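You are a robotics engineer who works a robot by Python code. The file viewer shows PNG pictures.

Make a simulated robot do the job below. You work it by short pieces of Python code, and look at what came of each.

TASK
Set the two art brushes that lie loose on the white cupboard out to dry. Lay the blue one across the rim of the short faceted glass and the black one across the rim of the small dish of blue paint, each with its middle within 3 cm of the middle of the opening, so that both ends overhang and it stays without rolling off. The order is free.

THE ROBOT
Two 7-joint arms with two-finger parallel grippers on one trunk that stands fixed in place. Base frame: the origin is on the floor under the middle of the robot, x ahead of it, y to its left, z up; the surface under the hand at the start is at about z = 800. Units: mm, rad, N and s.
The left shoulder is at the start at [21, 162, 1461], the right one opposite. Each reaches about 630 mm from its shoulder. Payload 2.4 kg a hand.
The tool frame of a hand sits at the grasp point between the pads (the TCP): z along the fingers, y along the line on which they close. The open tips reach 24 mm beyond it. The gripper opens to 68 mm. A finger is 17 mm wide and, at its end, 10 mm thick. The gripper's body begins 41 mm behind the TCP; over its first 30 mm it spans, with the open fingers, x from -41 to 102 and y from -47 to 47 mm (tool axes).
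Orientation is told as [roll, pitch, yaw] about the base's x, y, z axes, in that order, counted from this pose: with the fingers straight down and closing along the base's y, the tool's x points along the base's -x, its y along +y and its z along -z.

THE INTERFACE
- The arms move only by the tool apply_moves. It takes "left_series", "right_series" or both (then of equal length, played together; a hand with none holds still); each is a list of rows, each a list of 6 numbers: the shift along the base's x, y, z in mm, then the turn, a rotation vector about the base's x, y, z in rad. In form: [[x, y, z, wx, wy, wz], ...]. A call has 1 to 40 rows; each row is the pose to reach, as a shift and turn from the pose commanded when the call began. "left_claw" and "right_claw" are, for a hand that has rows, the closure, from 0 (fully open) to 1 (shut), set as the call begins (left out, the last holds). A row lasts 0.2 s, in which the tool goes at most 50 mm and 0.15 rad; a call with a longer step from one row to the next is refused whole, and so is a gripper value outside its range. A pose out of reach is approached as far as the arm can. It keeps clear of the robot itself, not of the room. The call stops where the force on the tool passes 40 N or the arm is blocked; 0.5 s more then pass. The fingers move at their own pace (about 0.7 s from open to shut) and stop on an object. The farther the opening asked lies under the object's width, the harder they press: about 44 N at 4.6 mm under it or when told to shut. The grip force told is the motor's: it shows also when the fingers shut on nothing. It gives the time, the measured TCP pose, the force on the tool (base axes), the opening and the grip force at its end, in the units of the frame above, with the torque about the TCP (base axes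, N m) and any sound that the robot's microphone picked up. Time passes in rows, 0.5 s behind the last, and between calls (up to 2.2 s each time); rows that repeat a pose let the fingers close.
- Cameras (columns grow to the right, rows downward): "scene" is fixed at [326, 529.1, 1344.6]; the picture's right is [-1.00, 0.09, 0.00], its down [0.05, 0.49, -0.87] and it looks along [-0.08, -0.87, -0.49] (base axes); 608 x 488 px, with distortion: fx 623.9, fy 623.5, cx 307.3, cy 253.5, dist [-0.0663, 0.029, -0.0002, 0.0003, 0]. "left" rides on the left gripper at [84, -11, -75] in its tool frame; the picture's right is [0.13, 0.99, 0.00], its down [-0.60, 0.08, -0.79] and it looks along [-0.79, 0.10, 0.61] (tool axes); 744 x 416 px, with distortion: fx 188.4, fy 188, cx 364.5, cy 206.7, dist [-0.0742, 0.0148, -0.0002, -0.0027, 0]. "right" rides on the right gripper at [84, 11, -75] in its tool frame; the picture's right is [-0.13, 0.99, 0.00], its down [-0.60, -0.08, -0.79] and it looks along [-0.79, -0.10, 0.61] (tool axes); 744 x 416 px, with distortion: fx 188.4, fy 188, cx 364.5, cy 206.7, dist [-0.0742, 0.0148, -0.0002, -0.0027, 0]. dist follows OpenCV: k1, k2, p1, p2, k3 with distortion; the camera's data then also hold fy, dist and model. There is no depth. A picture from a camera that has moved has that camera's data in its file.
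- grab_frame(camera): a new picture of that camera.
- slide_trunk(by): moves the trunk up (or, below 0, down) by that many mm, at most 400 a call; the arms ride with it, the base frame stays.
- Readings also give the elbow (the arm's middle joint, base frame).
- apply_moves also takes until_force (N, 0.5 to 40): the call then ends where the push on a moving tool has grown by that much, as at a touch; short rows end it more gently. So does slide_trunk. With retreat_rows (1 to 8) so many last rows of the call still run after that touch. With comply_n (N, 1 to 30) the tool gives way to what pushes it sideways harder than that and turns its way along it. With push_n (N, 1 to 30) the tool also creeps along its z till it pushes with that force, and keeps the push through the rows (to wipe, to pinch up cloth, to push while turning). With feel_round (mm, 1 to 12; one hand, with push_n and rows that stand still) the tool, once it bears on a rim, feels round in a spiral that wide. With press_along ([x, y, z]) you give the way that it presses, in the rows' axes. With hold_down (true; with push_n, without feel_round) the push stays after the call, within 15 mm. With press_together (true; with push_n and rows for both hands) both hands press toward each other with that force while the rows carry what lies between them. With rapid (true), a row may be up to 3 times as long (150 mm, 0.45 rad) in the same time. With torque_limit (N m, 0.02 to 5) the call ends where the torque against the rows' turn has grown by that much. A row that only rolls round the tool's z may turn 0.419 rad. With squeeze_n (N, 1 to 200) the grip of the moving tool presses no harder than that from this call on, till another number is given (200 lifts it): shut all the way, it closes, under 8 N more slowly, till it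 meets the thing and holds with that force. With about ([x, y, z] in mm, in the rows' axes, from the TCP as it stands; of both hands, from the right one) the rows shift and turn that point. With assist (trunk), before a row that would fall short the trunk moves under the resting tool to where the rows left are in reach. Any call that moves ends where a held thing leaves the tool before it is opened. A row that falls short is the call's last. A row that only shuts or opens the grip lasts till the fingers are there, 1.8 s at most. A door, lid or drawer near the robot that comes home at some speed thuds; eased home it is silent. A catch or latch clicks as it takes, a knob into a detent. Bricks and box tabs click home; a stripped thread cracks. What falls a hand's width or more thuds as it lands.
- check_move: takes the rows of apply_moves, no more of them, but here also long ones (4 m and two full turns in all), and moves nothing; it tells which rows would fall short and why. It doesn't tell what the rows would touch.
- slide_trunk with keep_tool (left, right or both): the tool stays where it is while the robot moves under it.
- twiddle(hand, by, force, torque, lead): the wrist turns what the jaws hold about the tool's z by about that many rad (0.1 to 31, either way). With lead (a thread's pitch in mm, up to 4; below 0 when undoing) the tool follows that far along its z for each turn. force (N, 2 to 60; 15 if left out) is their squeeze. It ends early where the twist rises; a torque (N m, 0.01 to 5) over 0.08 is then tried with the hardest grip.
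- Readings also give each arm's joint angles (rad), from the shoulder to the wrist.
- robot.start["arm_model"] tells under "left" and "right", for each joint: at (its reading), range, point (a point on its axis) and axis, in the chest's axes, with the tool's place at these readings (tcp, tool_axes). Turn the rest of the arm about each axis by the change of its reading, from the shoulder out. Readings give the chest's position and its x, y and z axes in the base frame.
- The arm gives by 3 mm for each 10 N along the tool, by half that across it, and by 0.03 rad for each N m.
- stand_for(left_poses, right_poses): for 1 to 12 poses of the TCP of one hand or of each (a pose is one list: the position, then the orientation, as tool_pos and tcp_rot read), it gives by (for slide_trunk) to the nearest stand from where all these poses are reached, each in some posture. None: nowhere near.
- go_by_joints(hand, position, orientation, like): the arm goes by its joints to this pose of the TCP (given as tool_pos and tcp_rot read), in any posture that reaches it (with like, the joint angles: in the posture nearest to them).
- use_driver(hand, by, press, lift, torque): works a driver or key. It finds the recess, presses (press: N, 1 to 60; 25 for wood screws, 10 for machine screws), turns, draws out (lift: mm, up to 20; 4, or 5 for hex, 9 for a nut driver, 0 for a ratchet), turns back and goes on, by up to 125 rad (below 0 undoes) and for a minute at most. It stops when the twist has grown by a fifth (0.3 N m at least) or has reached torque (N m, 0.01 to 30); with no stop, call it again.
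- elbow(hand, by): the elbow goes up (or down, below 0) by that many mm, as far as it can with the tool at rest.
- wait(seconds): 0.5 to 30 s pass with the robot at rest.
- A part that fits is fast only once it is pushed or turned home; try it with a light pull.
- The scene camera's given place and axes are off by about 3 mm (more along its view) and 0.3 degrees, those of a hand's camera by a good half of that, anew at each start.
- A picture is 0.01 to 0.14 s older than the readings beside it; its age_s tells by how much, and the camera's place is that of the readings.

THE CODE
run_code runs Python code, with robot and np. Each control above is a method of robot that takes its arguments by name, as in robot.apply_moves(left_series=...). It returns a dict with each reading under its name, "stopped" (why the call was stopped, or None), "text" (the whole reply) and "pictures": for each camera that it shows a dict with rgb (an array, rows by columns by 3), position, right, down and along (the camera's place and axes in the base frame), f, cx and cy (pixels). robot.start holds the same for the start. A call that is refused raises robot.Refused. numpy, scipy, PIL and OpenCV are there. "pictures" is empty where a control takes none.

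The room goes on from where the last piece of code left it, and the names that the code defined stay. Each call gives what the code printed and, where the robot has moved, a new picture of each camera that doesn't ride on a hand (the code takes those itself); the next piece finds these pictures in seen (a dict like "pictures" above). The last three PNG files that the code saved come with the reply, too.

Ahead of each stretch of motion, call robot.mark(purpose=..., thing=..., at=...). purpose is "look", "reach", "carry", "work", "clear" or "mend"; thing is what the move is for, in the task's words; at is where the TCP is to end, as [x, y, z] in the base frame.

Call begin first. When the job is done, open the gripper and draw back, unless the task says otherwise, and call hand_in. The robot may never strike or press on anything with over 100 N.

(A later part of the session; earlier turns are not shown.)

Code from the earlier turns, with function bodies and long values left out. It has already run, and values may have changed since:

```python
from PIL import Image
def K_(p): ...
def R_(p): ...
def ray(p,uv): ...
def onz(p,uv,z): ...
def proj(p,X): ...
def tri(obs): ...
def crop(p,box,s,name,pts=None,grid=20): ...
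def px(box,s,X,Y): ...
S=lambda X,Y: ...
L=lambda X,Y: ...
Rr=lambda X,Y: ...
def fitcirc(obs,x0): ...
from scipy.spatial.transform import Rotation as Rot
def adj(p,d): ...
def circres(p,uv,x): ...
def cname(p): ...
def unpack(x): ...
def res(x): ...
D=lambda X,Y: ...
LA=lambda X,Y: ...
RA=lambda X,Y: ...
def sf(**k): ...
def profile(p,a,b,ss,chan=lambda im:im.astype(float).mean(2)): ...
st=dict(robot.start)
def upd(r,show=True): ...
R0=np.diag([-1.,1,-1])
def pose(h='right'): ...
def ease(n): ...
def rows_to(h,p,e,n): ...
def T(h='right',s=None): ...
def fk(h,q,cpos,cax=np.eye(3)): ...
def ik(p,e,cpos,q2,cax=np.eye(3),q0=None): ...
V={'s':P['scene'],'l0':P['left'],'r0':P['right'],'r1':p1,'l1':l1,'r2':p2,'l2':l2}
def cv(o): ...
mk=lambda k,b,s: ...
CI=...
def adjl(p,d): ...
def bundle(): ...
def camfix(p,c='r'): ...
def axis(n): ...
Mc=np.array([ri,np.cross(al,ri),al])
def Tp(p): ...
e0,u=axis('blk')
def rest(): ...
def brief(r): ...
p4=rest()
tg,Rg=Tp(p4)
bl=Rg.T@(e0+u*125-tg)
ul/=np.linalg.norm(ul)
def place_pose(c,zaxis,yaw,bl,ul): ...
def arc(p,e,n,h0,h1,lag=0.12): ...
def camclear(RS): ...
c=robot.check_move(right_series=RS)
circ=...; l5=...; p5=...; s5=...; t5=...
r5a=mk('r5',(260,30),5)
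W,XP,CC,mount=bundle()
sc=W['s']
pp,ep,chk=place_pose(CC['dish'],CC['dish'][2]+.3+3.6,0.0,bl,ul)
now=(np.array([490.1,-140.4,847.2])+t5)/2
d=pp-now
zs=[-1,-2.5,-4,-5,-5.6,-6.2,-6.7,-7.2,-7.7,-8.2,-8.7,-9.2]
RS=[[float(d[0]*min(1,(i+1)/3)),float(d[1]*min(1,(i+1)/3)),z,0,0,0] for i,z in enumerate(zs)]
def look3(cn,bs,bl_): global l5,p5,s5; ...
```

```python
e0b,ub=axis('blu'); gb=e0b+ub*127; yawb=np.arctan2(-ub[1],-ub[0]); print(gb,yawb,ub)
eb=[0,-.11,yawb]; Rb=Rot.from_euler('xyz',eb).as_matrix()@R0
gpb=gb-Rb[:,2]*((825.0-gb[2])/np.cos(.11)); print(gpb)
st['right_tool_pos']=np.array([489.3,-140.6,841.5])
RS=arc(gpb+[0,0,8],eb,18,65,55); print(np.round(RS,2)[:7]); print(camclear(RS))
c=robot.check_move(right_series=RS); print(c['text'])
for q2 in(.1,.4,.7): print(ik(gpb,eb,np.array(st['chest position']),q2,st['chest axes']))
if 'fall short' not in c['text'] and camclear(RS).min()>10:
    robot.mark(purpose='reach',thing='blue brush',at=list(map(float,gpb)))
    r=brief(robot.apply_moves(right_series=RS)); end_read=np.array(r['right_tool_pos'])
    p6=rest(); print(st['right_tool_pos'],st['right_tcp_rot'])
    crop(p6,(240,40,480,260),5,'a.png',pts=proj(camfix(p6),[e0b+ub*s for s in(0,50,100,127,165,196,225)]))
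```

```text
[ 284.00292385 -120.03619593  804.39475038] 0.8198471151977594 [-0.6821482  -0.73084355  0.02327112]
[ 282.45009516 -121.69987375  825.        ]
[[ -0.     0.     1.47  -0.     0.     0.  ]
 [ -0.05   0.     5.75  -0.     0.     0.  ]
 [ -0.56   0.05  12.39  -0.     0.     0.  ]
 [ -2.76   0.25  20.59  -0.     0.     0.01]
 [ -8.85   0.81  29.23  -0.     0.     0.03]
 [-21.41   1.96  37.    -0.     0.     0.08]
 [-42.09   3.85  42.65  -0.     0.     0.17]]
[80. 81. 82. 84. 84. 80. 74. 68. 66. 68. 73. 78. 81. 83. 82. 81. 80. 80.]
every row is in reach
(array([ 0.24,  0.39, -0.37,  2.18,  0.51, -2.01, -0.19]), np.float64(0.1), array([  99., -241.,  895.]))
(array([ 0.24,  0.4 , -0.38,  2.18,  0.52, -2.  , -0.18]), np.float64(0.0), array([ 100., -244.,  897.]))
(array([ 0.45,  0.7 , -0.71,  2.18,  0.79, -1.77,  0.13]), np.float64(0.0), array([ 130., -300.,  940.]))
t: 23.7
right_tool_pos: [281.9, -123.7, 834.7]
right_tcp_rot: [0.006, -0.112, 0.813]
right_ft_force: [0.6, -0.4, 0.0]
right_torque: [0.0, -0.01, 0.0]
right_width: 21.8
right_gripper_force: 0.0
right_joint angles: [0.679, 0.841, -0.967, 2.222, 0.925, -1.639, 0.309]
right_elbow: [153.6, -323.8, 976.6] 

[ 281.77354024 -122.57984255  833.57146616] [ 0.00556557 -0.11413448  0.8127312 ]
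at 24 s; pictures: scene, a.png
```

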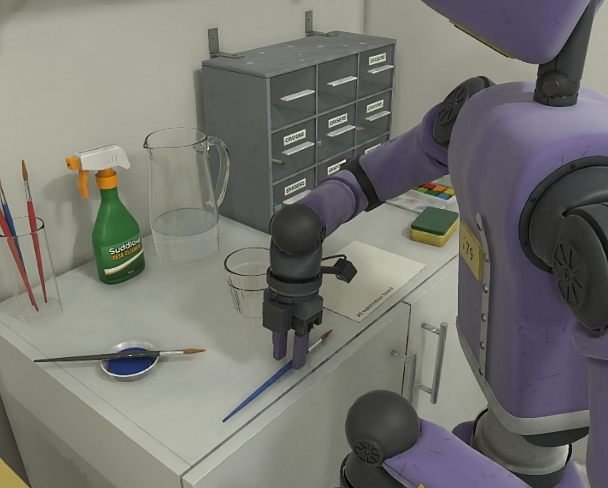

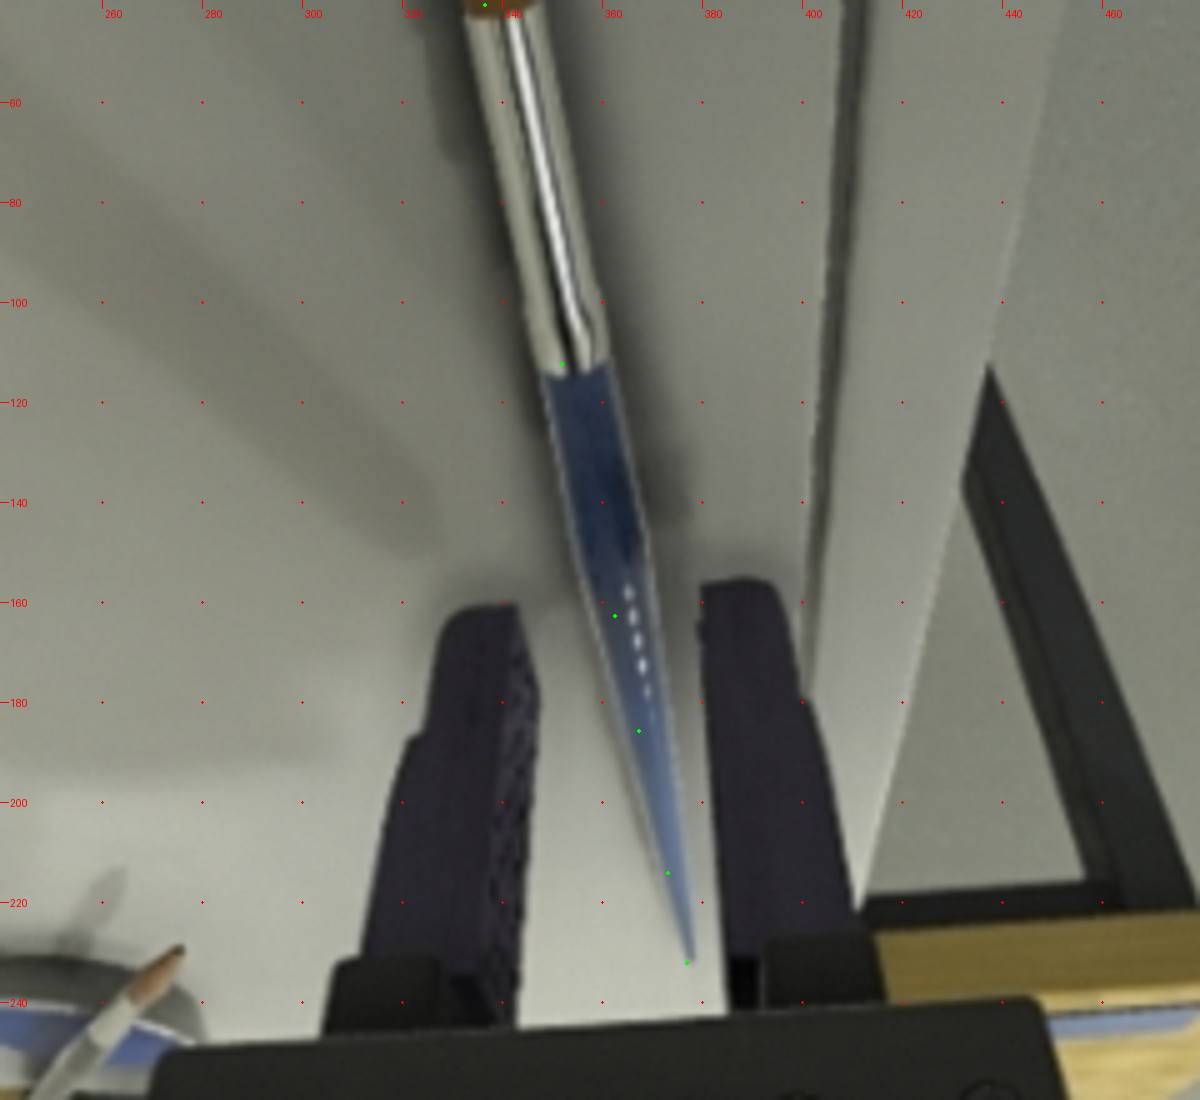

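```python
d=np.array([-.3,1.3,-8.9])
RS=[[float(d[0]*s),float(d[1]*s),float(d[2]*s),0,0,0] for s in(.25,.6,.85,1)]
r=brief(robot.apply_moves(right_series=RS,until_force=3))
if r['stopped'] is None and r['right_tool_pos'][2]<826.3:
    r=brief(robot.apply_moves(right_series=[[0]*6],right_claw=1,squeeze_n=15))
p7=rest(); print(st['right_tool_pos'],st['right_tcp_rot'])
crop(p7,(260,30,470,260),5,'a.png',pts=proj(camfix(p7),[e0b+ub*s for s in(0,50,100,127,165,196,225)]))
```

```text
t: 25.3
right_tool_pos: [281.6, -121.1, 824.3]
right_tcp_rot: [0.005, -0.114, 0.813]
right_ft_force: [-0.6, -0.3, 2.1]
right_torque: [-0.03, 0.02, 0.0]
right_width: 21.8
right_gripper_force: 0.0
right_joint angles: [0.661, 0.833, -0.983, 2.201, 0.895, -1.614, 0.3]
right_elbow: [152.6, -325.1, 972.1]
stopped in row 4 (right hand): the force on the tool changed by as much as was asked; the commanded pose now lies on the row's line, as far along as the tool got 

[ 282.1951885  -120.77617834  824.83554924] [ 0.00364574 -0.11678525  0.81103792]
at 25 s; pictures: scene, a.png
```

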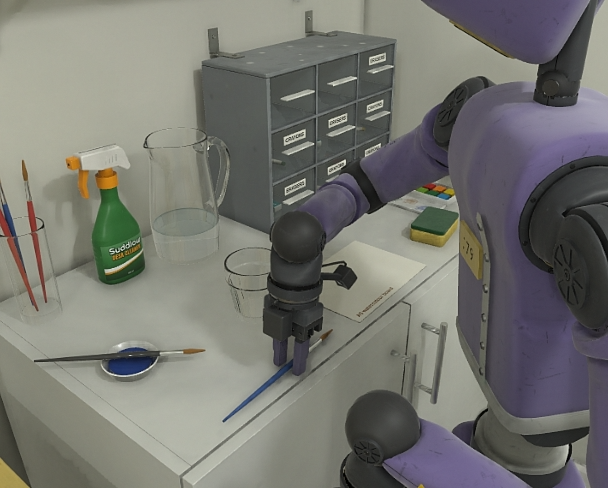

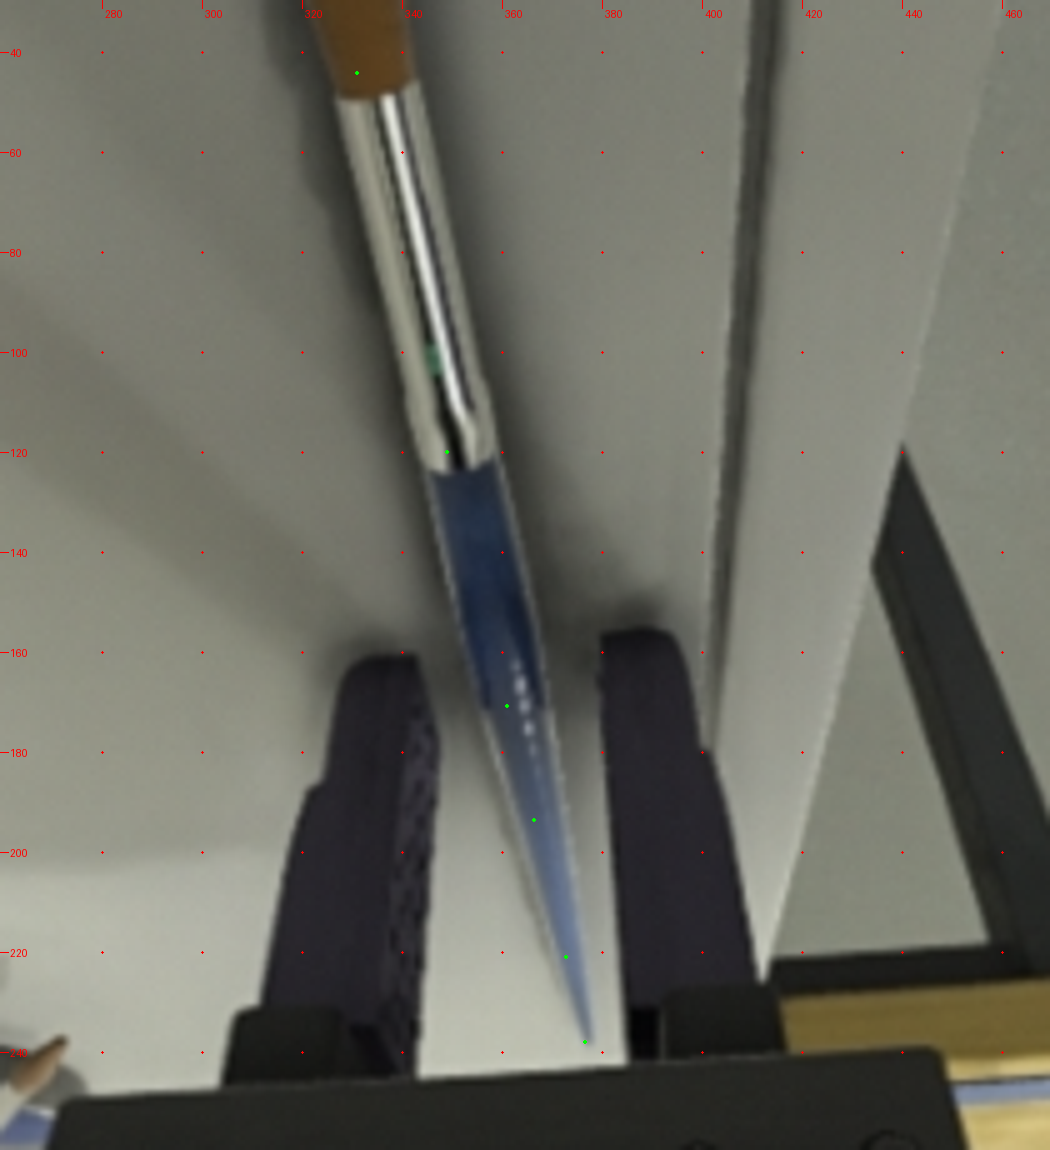

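```python
r=brief(robot.apply_moves(right_series=[[0,0,.6,0,0,0]]*5,right_claw=1,squeeze_n=15))
p8=rest(); tg,Rg=Tp(p8); print(tg)
bl=Rg.T@(e0b+ub*123-tg); ul=Rg.T@ub; bl[1]=0; ul[1]=0; ul/=np.linalg.norm(ul); print(bl,ul)
pp,ep,chk=place_pose(CC['glass'],890+3.7,st['right_tcp_rot'][2],bl,ul); print(pp,ep,chk)
RS=arc(pp+[0,0,9],ep,18,135,30)
p0,r0=pose(); o=[]
for rw in RS:
    Rm=(Rot.from_rotvec(rw[3:])*r0).as_matrix()@R0
    Q=p0+rw[:3]+np.array([bl+ul*s+[0,0,4] for s in range(-125,104,8)]+[[a,b,24] for a in(-9,9) for b in(-15,15)])@Rm.T
    o.append(np.hypot(np.maximum(np.hypot(*(Q[:,:2]-CC['glass'][:2]).T)-42,0),np.maximum(Q[:,2]-890,0)).min())
print(np.round(o),camclear(RS))
c=robot.check_move(right_series=RS); print(c['text'])
if 'fall short' not in c['text'] and min(o[:13])>14 and 7<r['right_width']<9 and r['right_gripper_force']>10:
    robot.mark(purpose='carry',thing='blue brush',at=list(map(float,pp)))
    r=brief(robot.apply_moves(right_series=RS)); end_read=np.array(r['right_tool_pos'])
    p9=rest(); print(st['right_tool_pos'],st['right_tcp_rot'])
    t9,R9=Tp(p9); B9=[t9+R9@(bl+ul*(s-123)) for s in(0,50,82,123,164,196,225)]
    s9=robot.grab_frame(camera='scene')['pictures']['scene']
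    crop(p9,(260,30,470,250),5,'a.png',pts=proj(camfix(p9),B9+circ(CC['glass'])))
    crop(s9,(160,200,340,330),6,'b.png',pts=proj(sc,B9+circ(CC['glass'])))
```

```text
t: 27.5
right_tool_pos: [281.4, -121.0, 824.8]
right_tcp_rot: [0.003, -0.118, 0.811]
right_ft_force: [-0.8, -0.4, 1.3]
right_mean force: [0.46, -0.36, 1.57]
right_torque: [-0.01, -0.02, 0.01]
right_width: 7.9
right_gripper_force: 15.8
right_joint angles: [0.661, 0.834, -0.981, 2.204, 0.894, -1.614, 0.304]
right_elbow: [152.6, -325.1, 972.1] 

[ 282.60139887 -120.18244434  825.23664693]
[-2.60049264  0.         21.3811605 ] [ 0.99024559  0.         -0.13933292]
[ 322.05239941 -258.05317971  914.51026575] [0, np.float64(-0.13978773234065137), np.float64(0.8129562813229588)] [-0.68735423 -0.72632236 -0.        ]
[81. 81. 81. 80. 76. 68. 54. 39. 29. 30. 29. 26. 22. 18. 14. 11.  9.  8.] [ 80.  82.  85.  88.  94. 101. 107. 111. 115. 117. 118. 118. 116. 113.
 110. 108. 106. 106.]
every row is in reach
t: 29.5
right_tool_pos: [294.9, -172.4, 936.0]
right_tcp_rot: [-0.003, -0.123, 0.81]
right_ft_force: [-0.2, -0.9, -0.4]
right_torque: [0.0, 0.03, -0.01]
right_width: 0.1
right_gripper_force: 20.8
right_joint angles: [0.918, 1.045, -0.766, 2.304, 1.346, -1.772, 0.258]
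right_elbow: [157.6, -359.0, 1037.9]
stopped in row 9 (right hand): the held thing left the tool; the commanded pose is now the measured one 

[ 295.04045453 -170.90889597  935.26882142] [-0.00128928 -0.12523397  0.81428381]
at 30 s; pictures: scene, a.png, b.png
```

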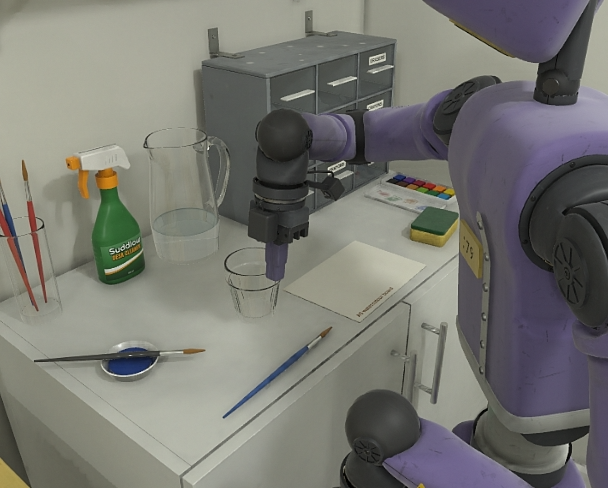

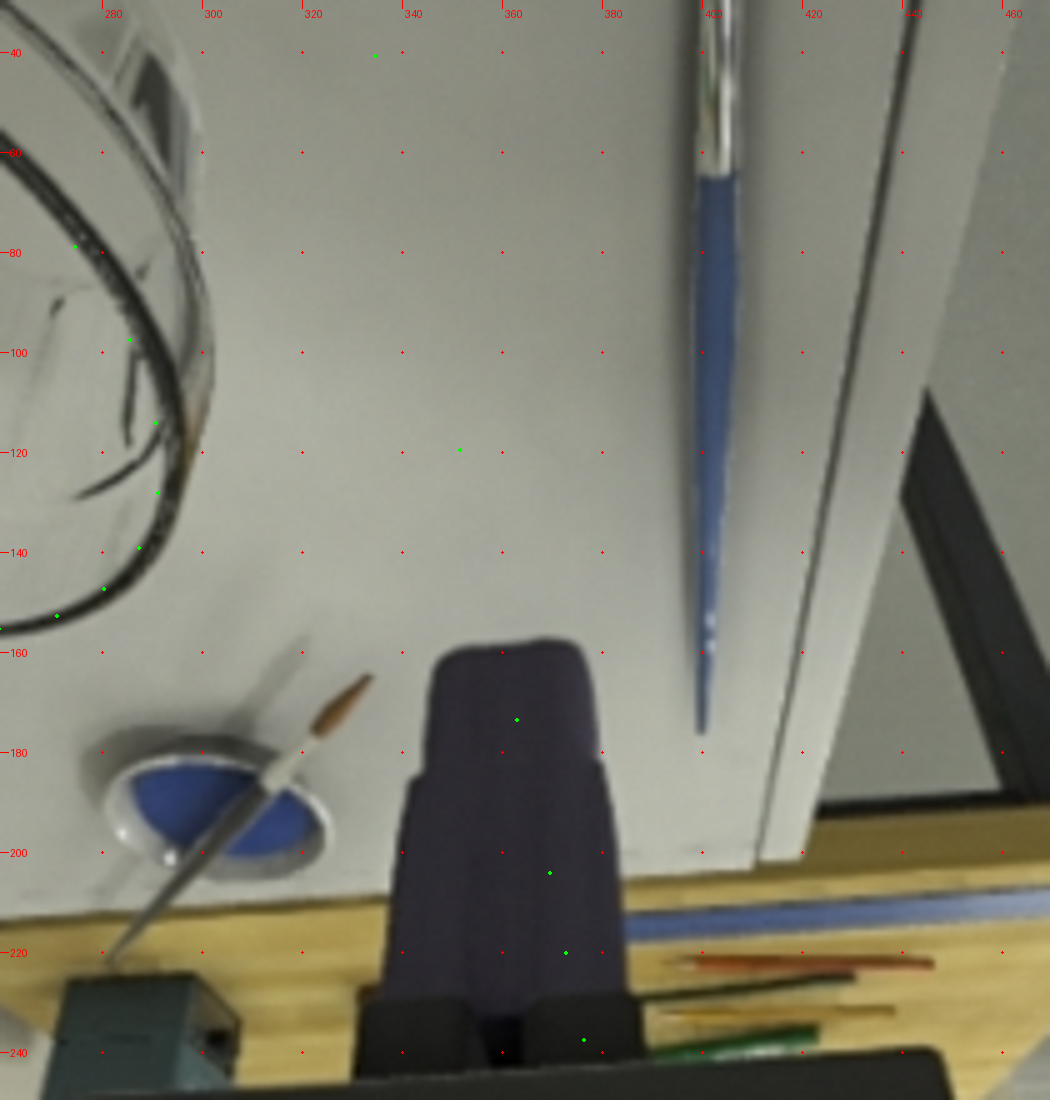

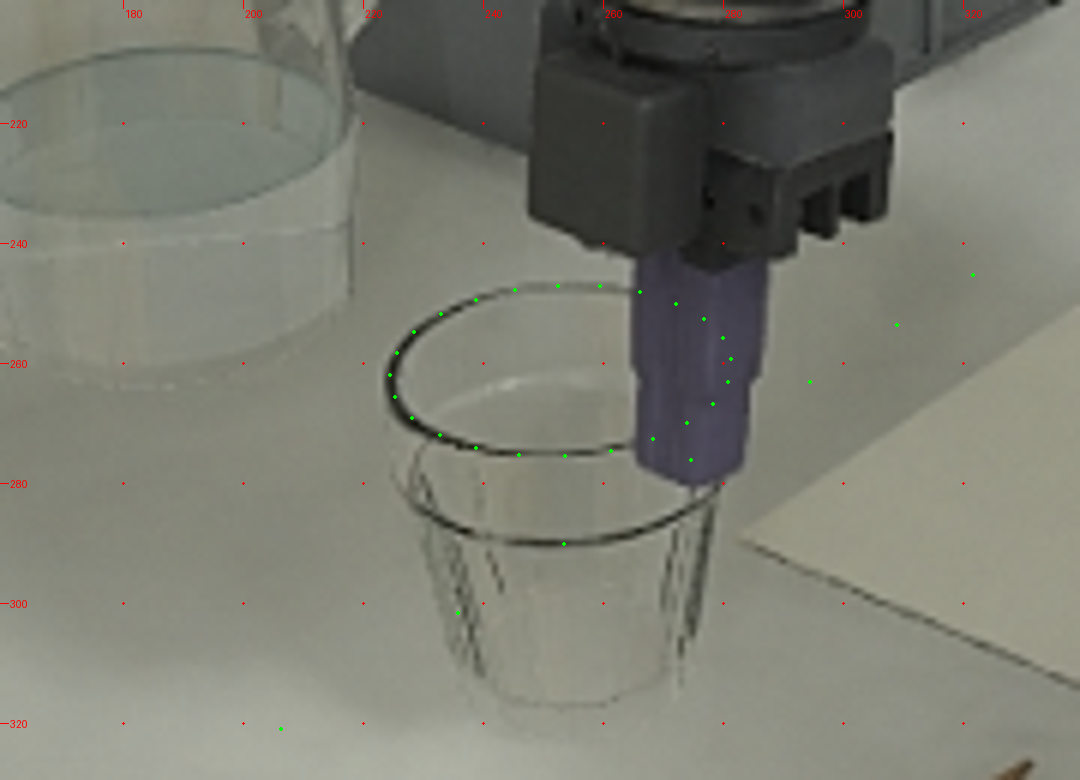

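```python
bx=(325,100,400,215)
crop(p4,bx,7,'t1.png',grid=10);crop(p8,bx,7,'t2.png',grid=10)
im=Image.new('RGB',(75*14,115*7)); im.paste(Image.open('t1.png'),(0,0)); im.paste(Image.open('t2.png'),(75*7,0)); im.save('a.png')
crop(s9,(210,315,345,430),8,'b.png',grid=10)
crop(p9,(350,0,450,190),6,'c.png',grid=10)
```

```text
at 30 s; pictures: a.png, b.png, c.png
```

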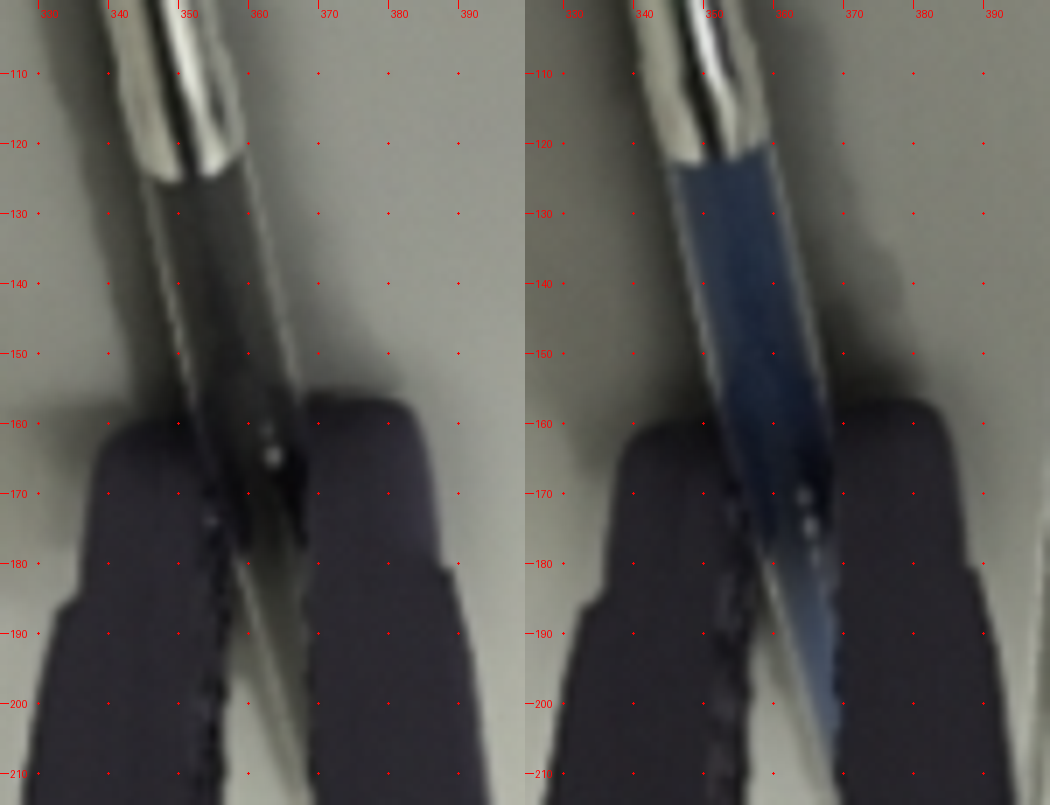

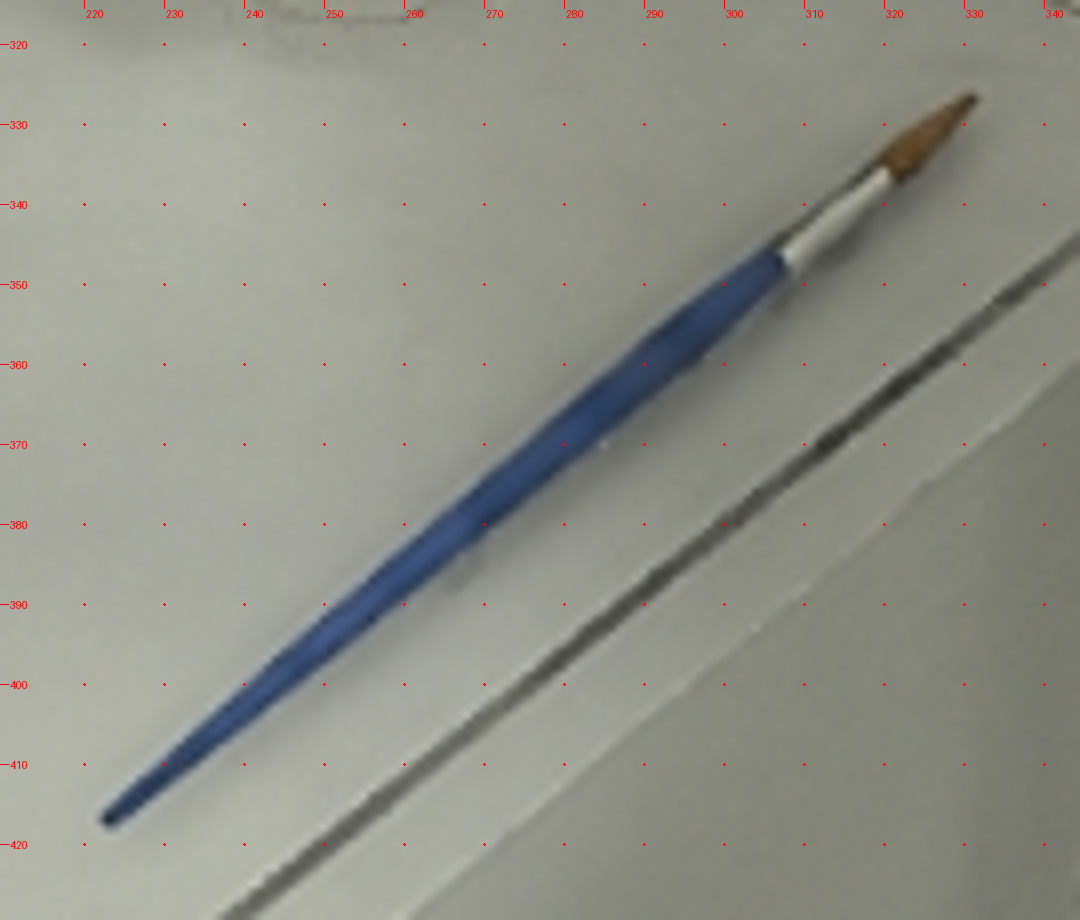

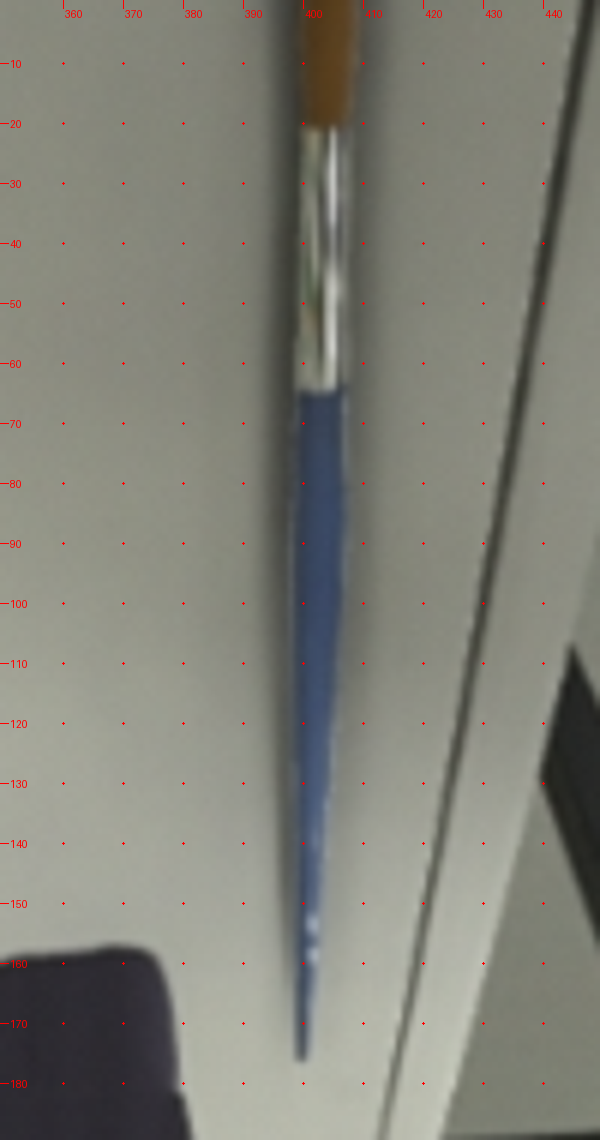

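```python
sa=lambda X,Y:px((210,315),8,X,Y); ra=lambda X,Y:px((350,0),6,X,Y); c9=camfix(p9)
new={}
for k,us,ur in [('end',sa(104,824),ra(301,1061)),('f2',sa(779,255),ra(321,386)),('f1',sa(888,172),ra(326,125)),('tip',sa(976,96),None)]:
    z=XP['blu_'+k][2]; a=onz(sc,us,z); b=onz(c9,ur,z) if ur is not None else a
    print(k,a.round(1),b.round(1),XP['blu_'+k].round(1)); XP['bl2_'+k]=(a+b)/2
e0b,ub=axis('bl2'); gb=e0b+ub*132; yawb=np.arctan2(-ub[1],-ub[0]); print(gb,yawb,ub)
gpb=np.r_[gb[:2],823.7]
RS=arc(gpb+[0,0,9],[0,0,yawb],12,0,75); print(camclear(RS))
c=robot.check_move(right_series=RS); print(c['text'])
if 'fall short' not in c['text']:
    robot.mark(purpose='mend',thing='blue brush',at=list(map(float,gpb)))
    r=brief(robot.apply_moves(right_series=RS,right_claw=0.65,squeeze_n=30)); end_read=np.array(r['right_tool_pos'])
    p6=rest(); print(st['right_tool_pos'],st['right_tcp_rot'])
    crop(p6,(260,30,470,260),5,'a.png',pts=proj(camfix(p6),[e0b+ub*s for s in(0,50,100,132,165,196,225)]))
```

```text
end [371.  -33.9 801.1] [369.6 -31.9 801.1] [370.8 -27.3 801.1]
f2 [ 257.8 -154.7  806.5] [ 257.4 -153.   806.5] [ 257.6 -147.2  806.5]
f1 [ 236.4 -177.1  805.9] [ 236.7 -175.1  805.9] [ 236.9 -170.9  805.9]
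tip [ 218.  -198.   805.9] [ 218.  -198.   805.9] [ 217.4 -191.9  805.9]
[ 280.48742486 -129.54849697  804.51102161] 0.8233069193716804 [-0.67961472 -0.73319838  0.02332309]
[113. 113. 113. 112. 110. 106. 100.  93.  86.  82.  79.  78.]
every row is in reach
t: 32.7
right_tool_pos: [281.1, -129.5, 832.2]
right_tcp_rot: [0.001, 0.004, 0.819]
right_ft_force: [0.0, -0.5, 0.7]
right_torque: [-0.02, -0.02, -0.01]
right_width: 24.0
right_gripper_force: 0.1
right_joint angles: [0.822, 0.833, -1.112, 2.159, 1.004, -1.684, 0.344]
right_elbow: [169.5, -322.9, 991.7] 

[ 281.38904186 -129.3686404   832.69739127] [-0.00006192  0.00242861  0.81954765]
at 33 s; pictures: scene, a.png
```

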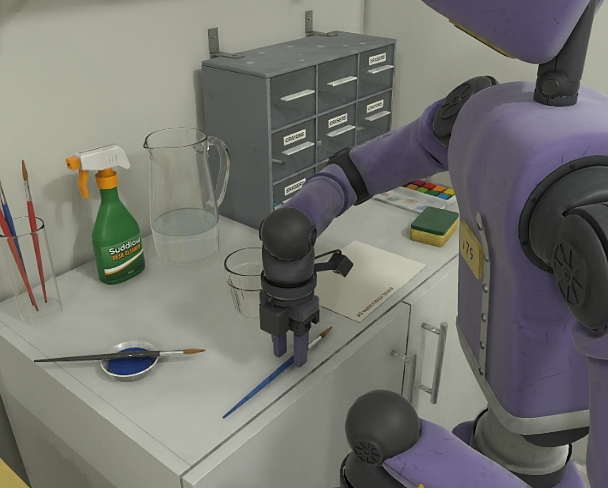

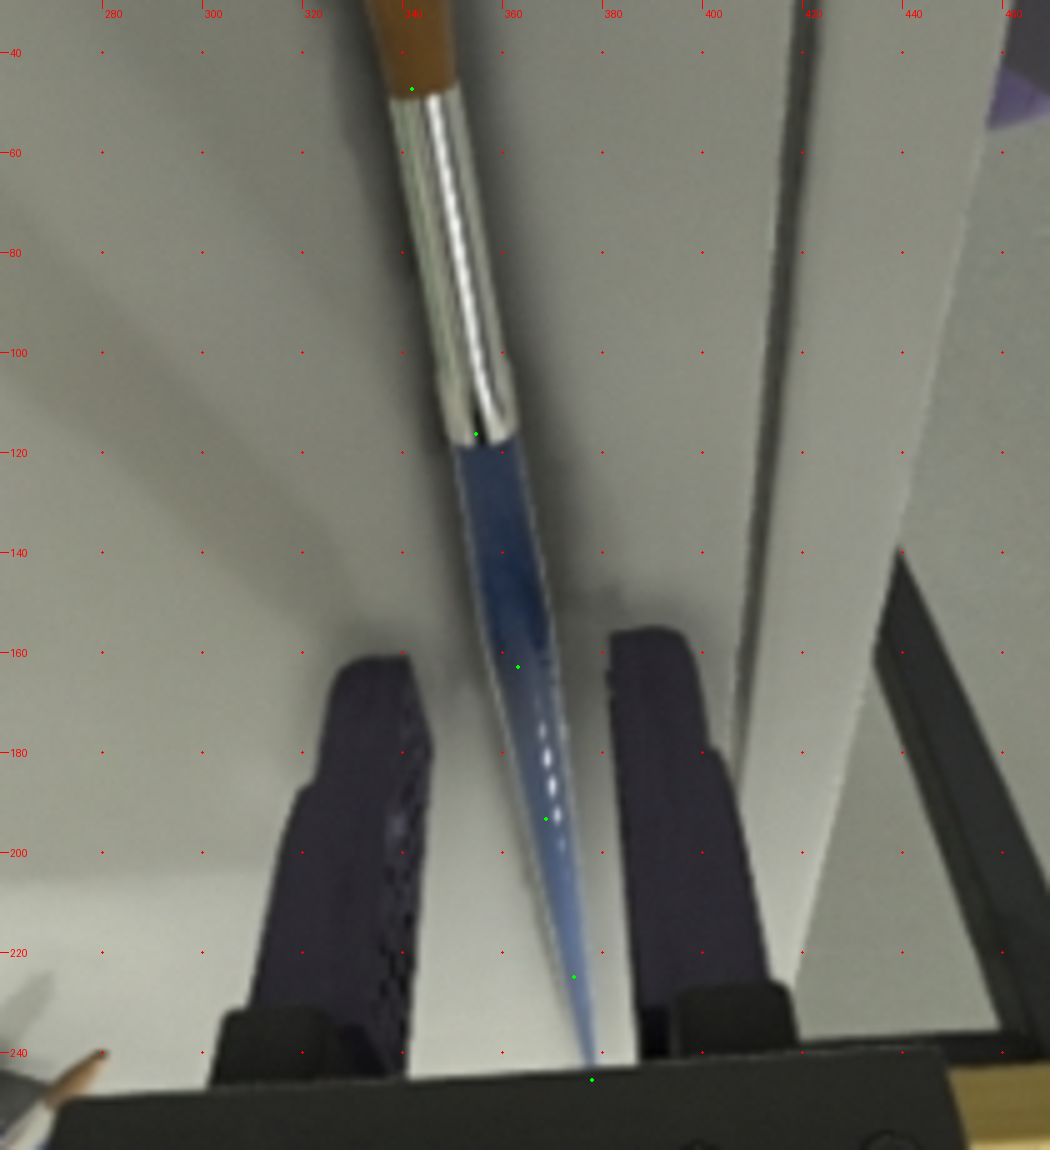

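```python
zs=[-2,-4.5,-6.5,-7.6,-8.2,-8.7,-9.2,-9.7,-10.2]
RS=[[-.7*min(1,(i+1)/3),.6*min(1,(i+1)/3),z,0,0,0] for i,z in enumerate(zs)]
r=brief(robot.apply_moves(right_series=RS,until_force=2))
p7=rest()
if r['right_tool_pos'][2]<824.8:
    r=brief(robot.apply_moves(right_series=[[0]*6],right_claw=1,squeeze_n=30))
p8=rest(); print(st['right_tool_pos'],st['right_tcp_rot'])
crop(p7,bx,7,'t1.png',grid=10);crop(p8,bx,7,'t2.png',grid=10)
im=Image.new('RGB',(75*14,115*7)); im.paste(Image.open('t1.png'),(0,0)); im.paste(Image.open('t2.png'),(75*7,0)); im.save('a.png')
```

```text
t: 34.9
right_tool_pos: [280.2, -129.8, 824.2]
right_tcp_rot: [0.0, 0.003, 0.819]
right_ft_force: [-0.5, -0.9, 1.4]
right_torque: [0.0, 0.05, -0.01]
right_width: 24.0
right_gripper_force: 0.2
right_joint angles: [0.805, 0.831, -1.124, 2.147, 0.979, -1.663, 0.339]
right_elbow: [171.5, -324.9, 987.6]
stopped in row 8 (right hand): the force on the tool changed by as much as was asked; the commanded pose now lies on the row's line, as far along as the tool got 

t: 35.9
right_tool_pos: [280.2, -130.0, 824.5]
right_tcp_rot: [0.002, 0.003, 0.819]
right_ft_force: [-0.7, 1.4, 0.5]
right_mean force: [-0.09, 0.0, 0.46]
right_torque: [0.02, 0.0, 0.0]
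right_width: 8.0
right_gripper_force: 18.1
right_joint angles: [0.805, 0.833, -1.122, 2.145, 0.984, -1.663, 0.335]
right_elbow: [171.5, -324.9, 987.6] 

[ 280.96003859 -128.78918495  825.25596311] [0.00202191 0.00384609 0.82032939]
at 36 s; pictures: scene, t1.png, t2.png, a.png
```

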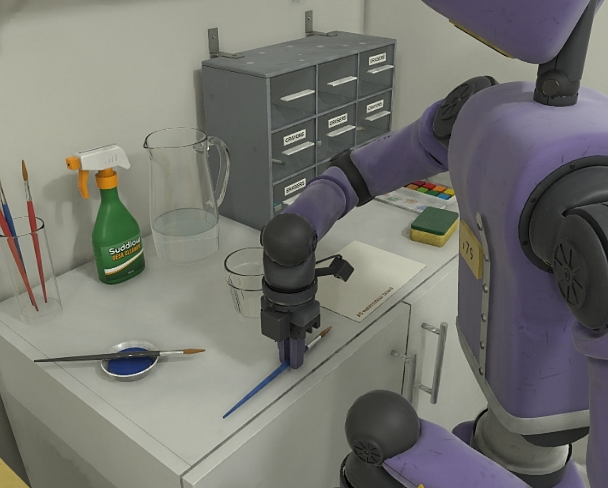

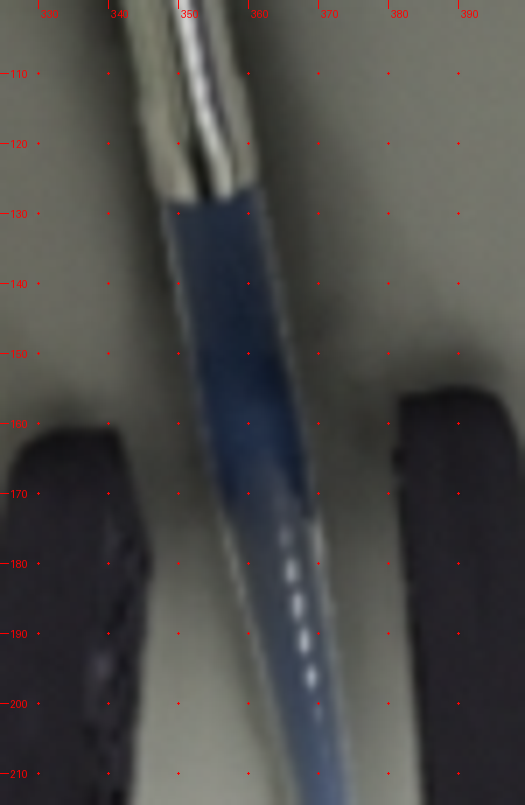

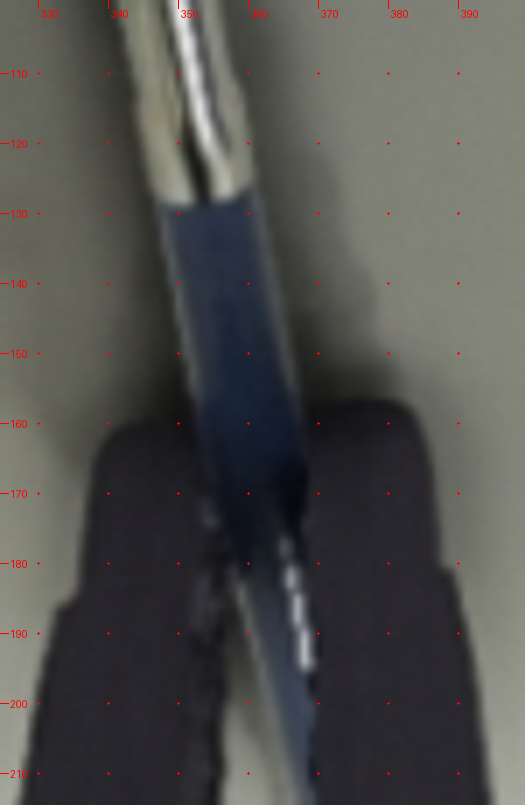

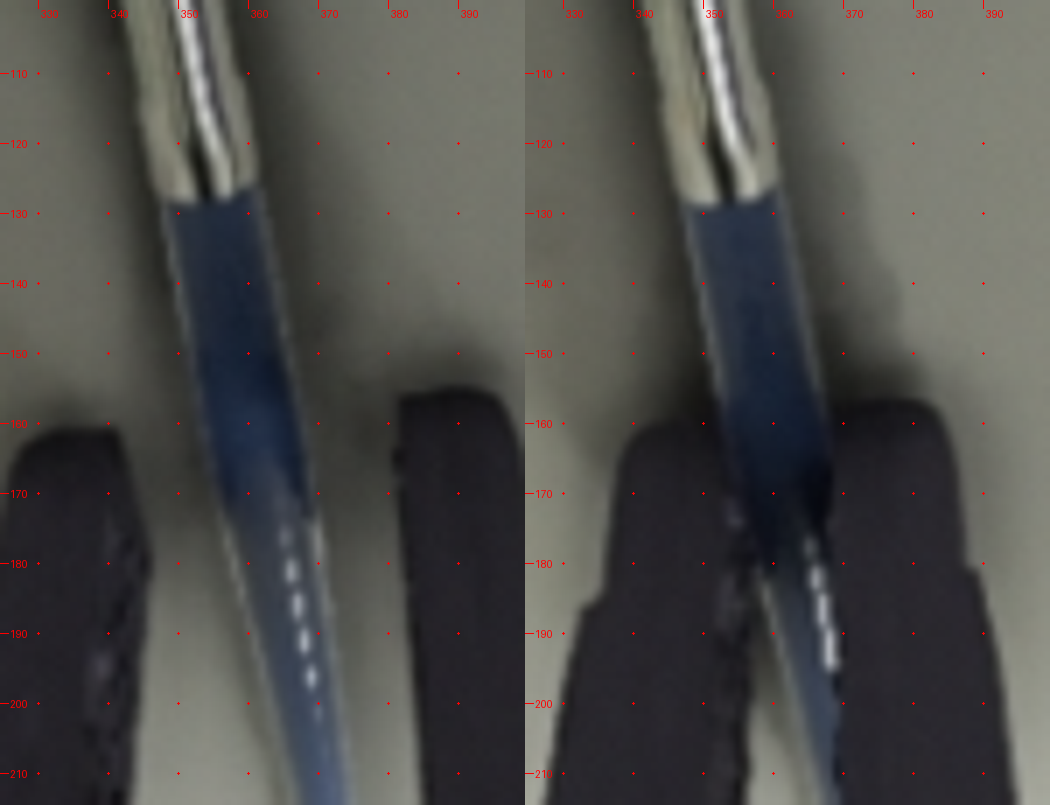

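```python
tg,Rg=Tp(p8); tg=(tg+np.array([280.2,-130.0,824.5]))/2
bl=Rg.T@(e0b+ub*123-tg); ul=Rg.T@ub; bl[1]=0; ul[1]=0; ul/=np.linalg.norm(ul); print(bl,ul)
pp,ep,chk=place_pose(CC['glass'],890+3.7,.82,bl,ul); print(pp,ep,chk)
robot.mark(purpose='carry',thing='blue brush',at=list(map(float,pp)))
r=brief(robot.apply_moves(right_series=[[0,0,float(15*s),0,0,0] for s in ease(5)]))
p10=rest()
def pair(a,b):
    im=Image.new('RGB',(75*14,115*7))
    for i,p in enumerate((a,b)):
        crop(p,bx,7,'t.bmp',grid=10); im.paste(Image.open('t.bmp'),(75*7*i,0))
    im.save('a.png')
pair(p8,p10)
```

```text
[-8.90087827  0.         20.54272306] [ 0.99981017  0.         -0.01948396]
[ 319.52584336 -260.81826966  914.06539906] [0, np.float64(-0.019485194146912722), 0.82] [-0.68222121 -0.73114583  0.        ]
t: 37.2
right_tool_pos: [279.4, -129.3, 839.5]
right_tcp_rot: [-0.003, 0.001, 0.819]
right_ft_force: [0.6, -0.2, -0.8]
right_torque: [-0.04, -0.04, 0.01]
right_width: 7.7
right_gripper_force: 33.1
right_joint angles: [0.829, 0.84, -1.1, 2.189, 1.016, -1.703, 0.36]
right_elbow: [171.8, -323.6, 986.8]
at 37 s; pictures: scene, a.png
```

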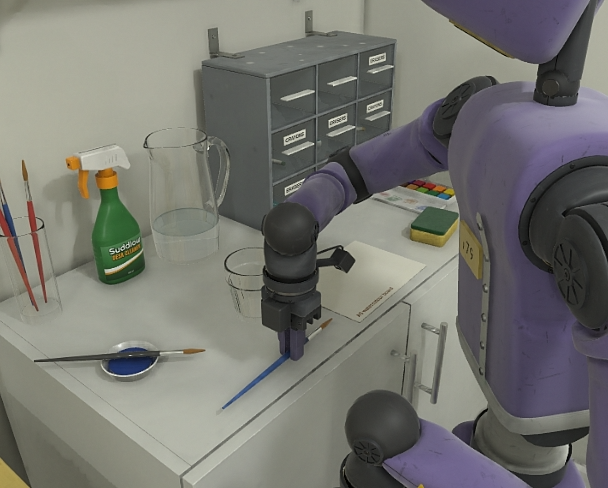

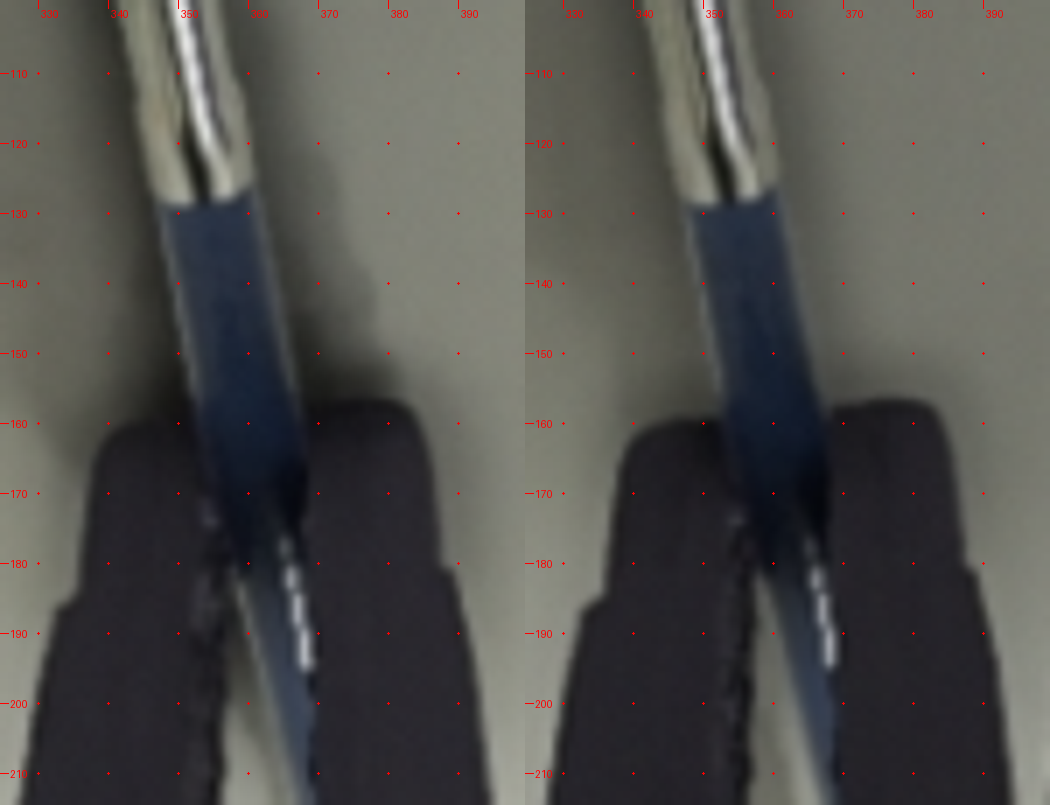

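```python
RS=arc(pp+[0,0,9],ep,22,112,25)
p0,r0=pose(); o=[]
for rw in RS:
    Rm=(Rot.from_rotvec(rw[3:])*r0).as_matrix()@R0
    Q=p0+rw[:3]+np.array([bl+ul*s+[0,0,4] for s in range(-125,104,8)]+[[a,b,24] for a in(-9,9) for b in(-15,15)])@Rm.T
    o.append(np.hypot(np.maximum(np.hypot(*(Q[:,:2]-CC['glass'][:2]).T)-42,0),np.maximum(Q[:,2]-890,0)).min())
print(np.round(o))
c=robot.check_move(right_series=RS); print(c['text'])
if 'fall short' not in c['text'] and min(o[:15])>14:
    r=brief(robot.apply_moves(right_series=RS)); end_read=np.array(r['right_tool_pos'])
    p9=rest(); print(st['right_tool_pos'],st['right_tcp_rot'])
    t9,R9=Tp(p9); B9=[t9+R9@(bl+ul*(s-123)) for s in(0,50,82,123,164,196,225)]
    s9=robot.grab_frame(camera='scene')['pictures']['scene']
    crop(p9,(260,30,470,250),5,'a.png',pts=proj(camfix(p9),B9+circ(CC['glass'])))
    crop(s9,(160,200,340,330),6,'b.png',pts=proj(sc,B9+circ(CC['glass'])))
```

```text
[73. 73. 73. 73. 71. 68. 62. 52. 41. 29. 23. 25. 26. 25. 23. 20. 17. 14.
 12. 10.  9.  9.]
every row is in reach
t: 42.2
right_tool_pos: [321.7, -261.2, 921.8]
right_tcp_rot: [0.0, -0.014, 0.821]
right_ft_force: [-0.3, 0.2, 0.3]
right_torque: [0.02, 0.08, 0.02]
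right_width: 7.7
right_gripper_force: 34.7
right_joint angles: [1.07, 1.258, -0.974, 2.016, 1.421, -1.649, -0.124]
right_elbow: [130.3, -380.5, 1076.1] 

[ 320.50111779 -261.48276381  923.31212711] [ 0.00054203 -0.01444333  0.82161463]
at 42 s; pictures: scene, a.png, b.png
```

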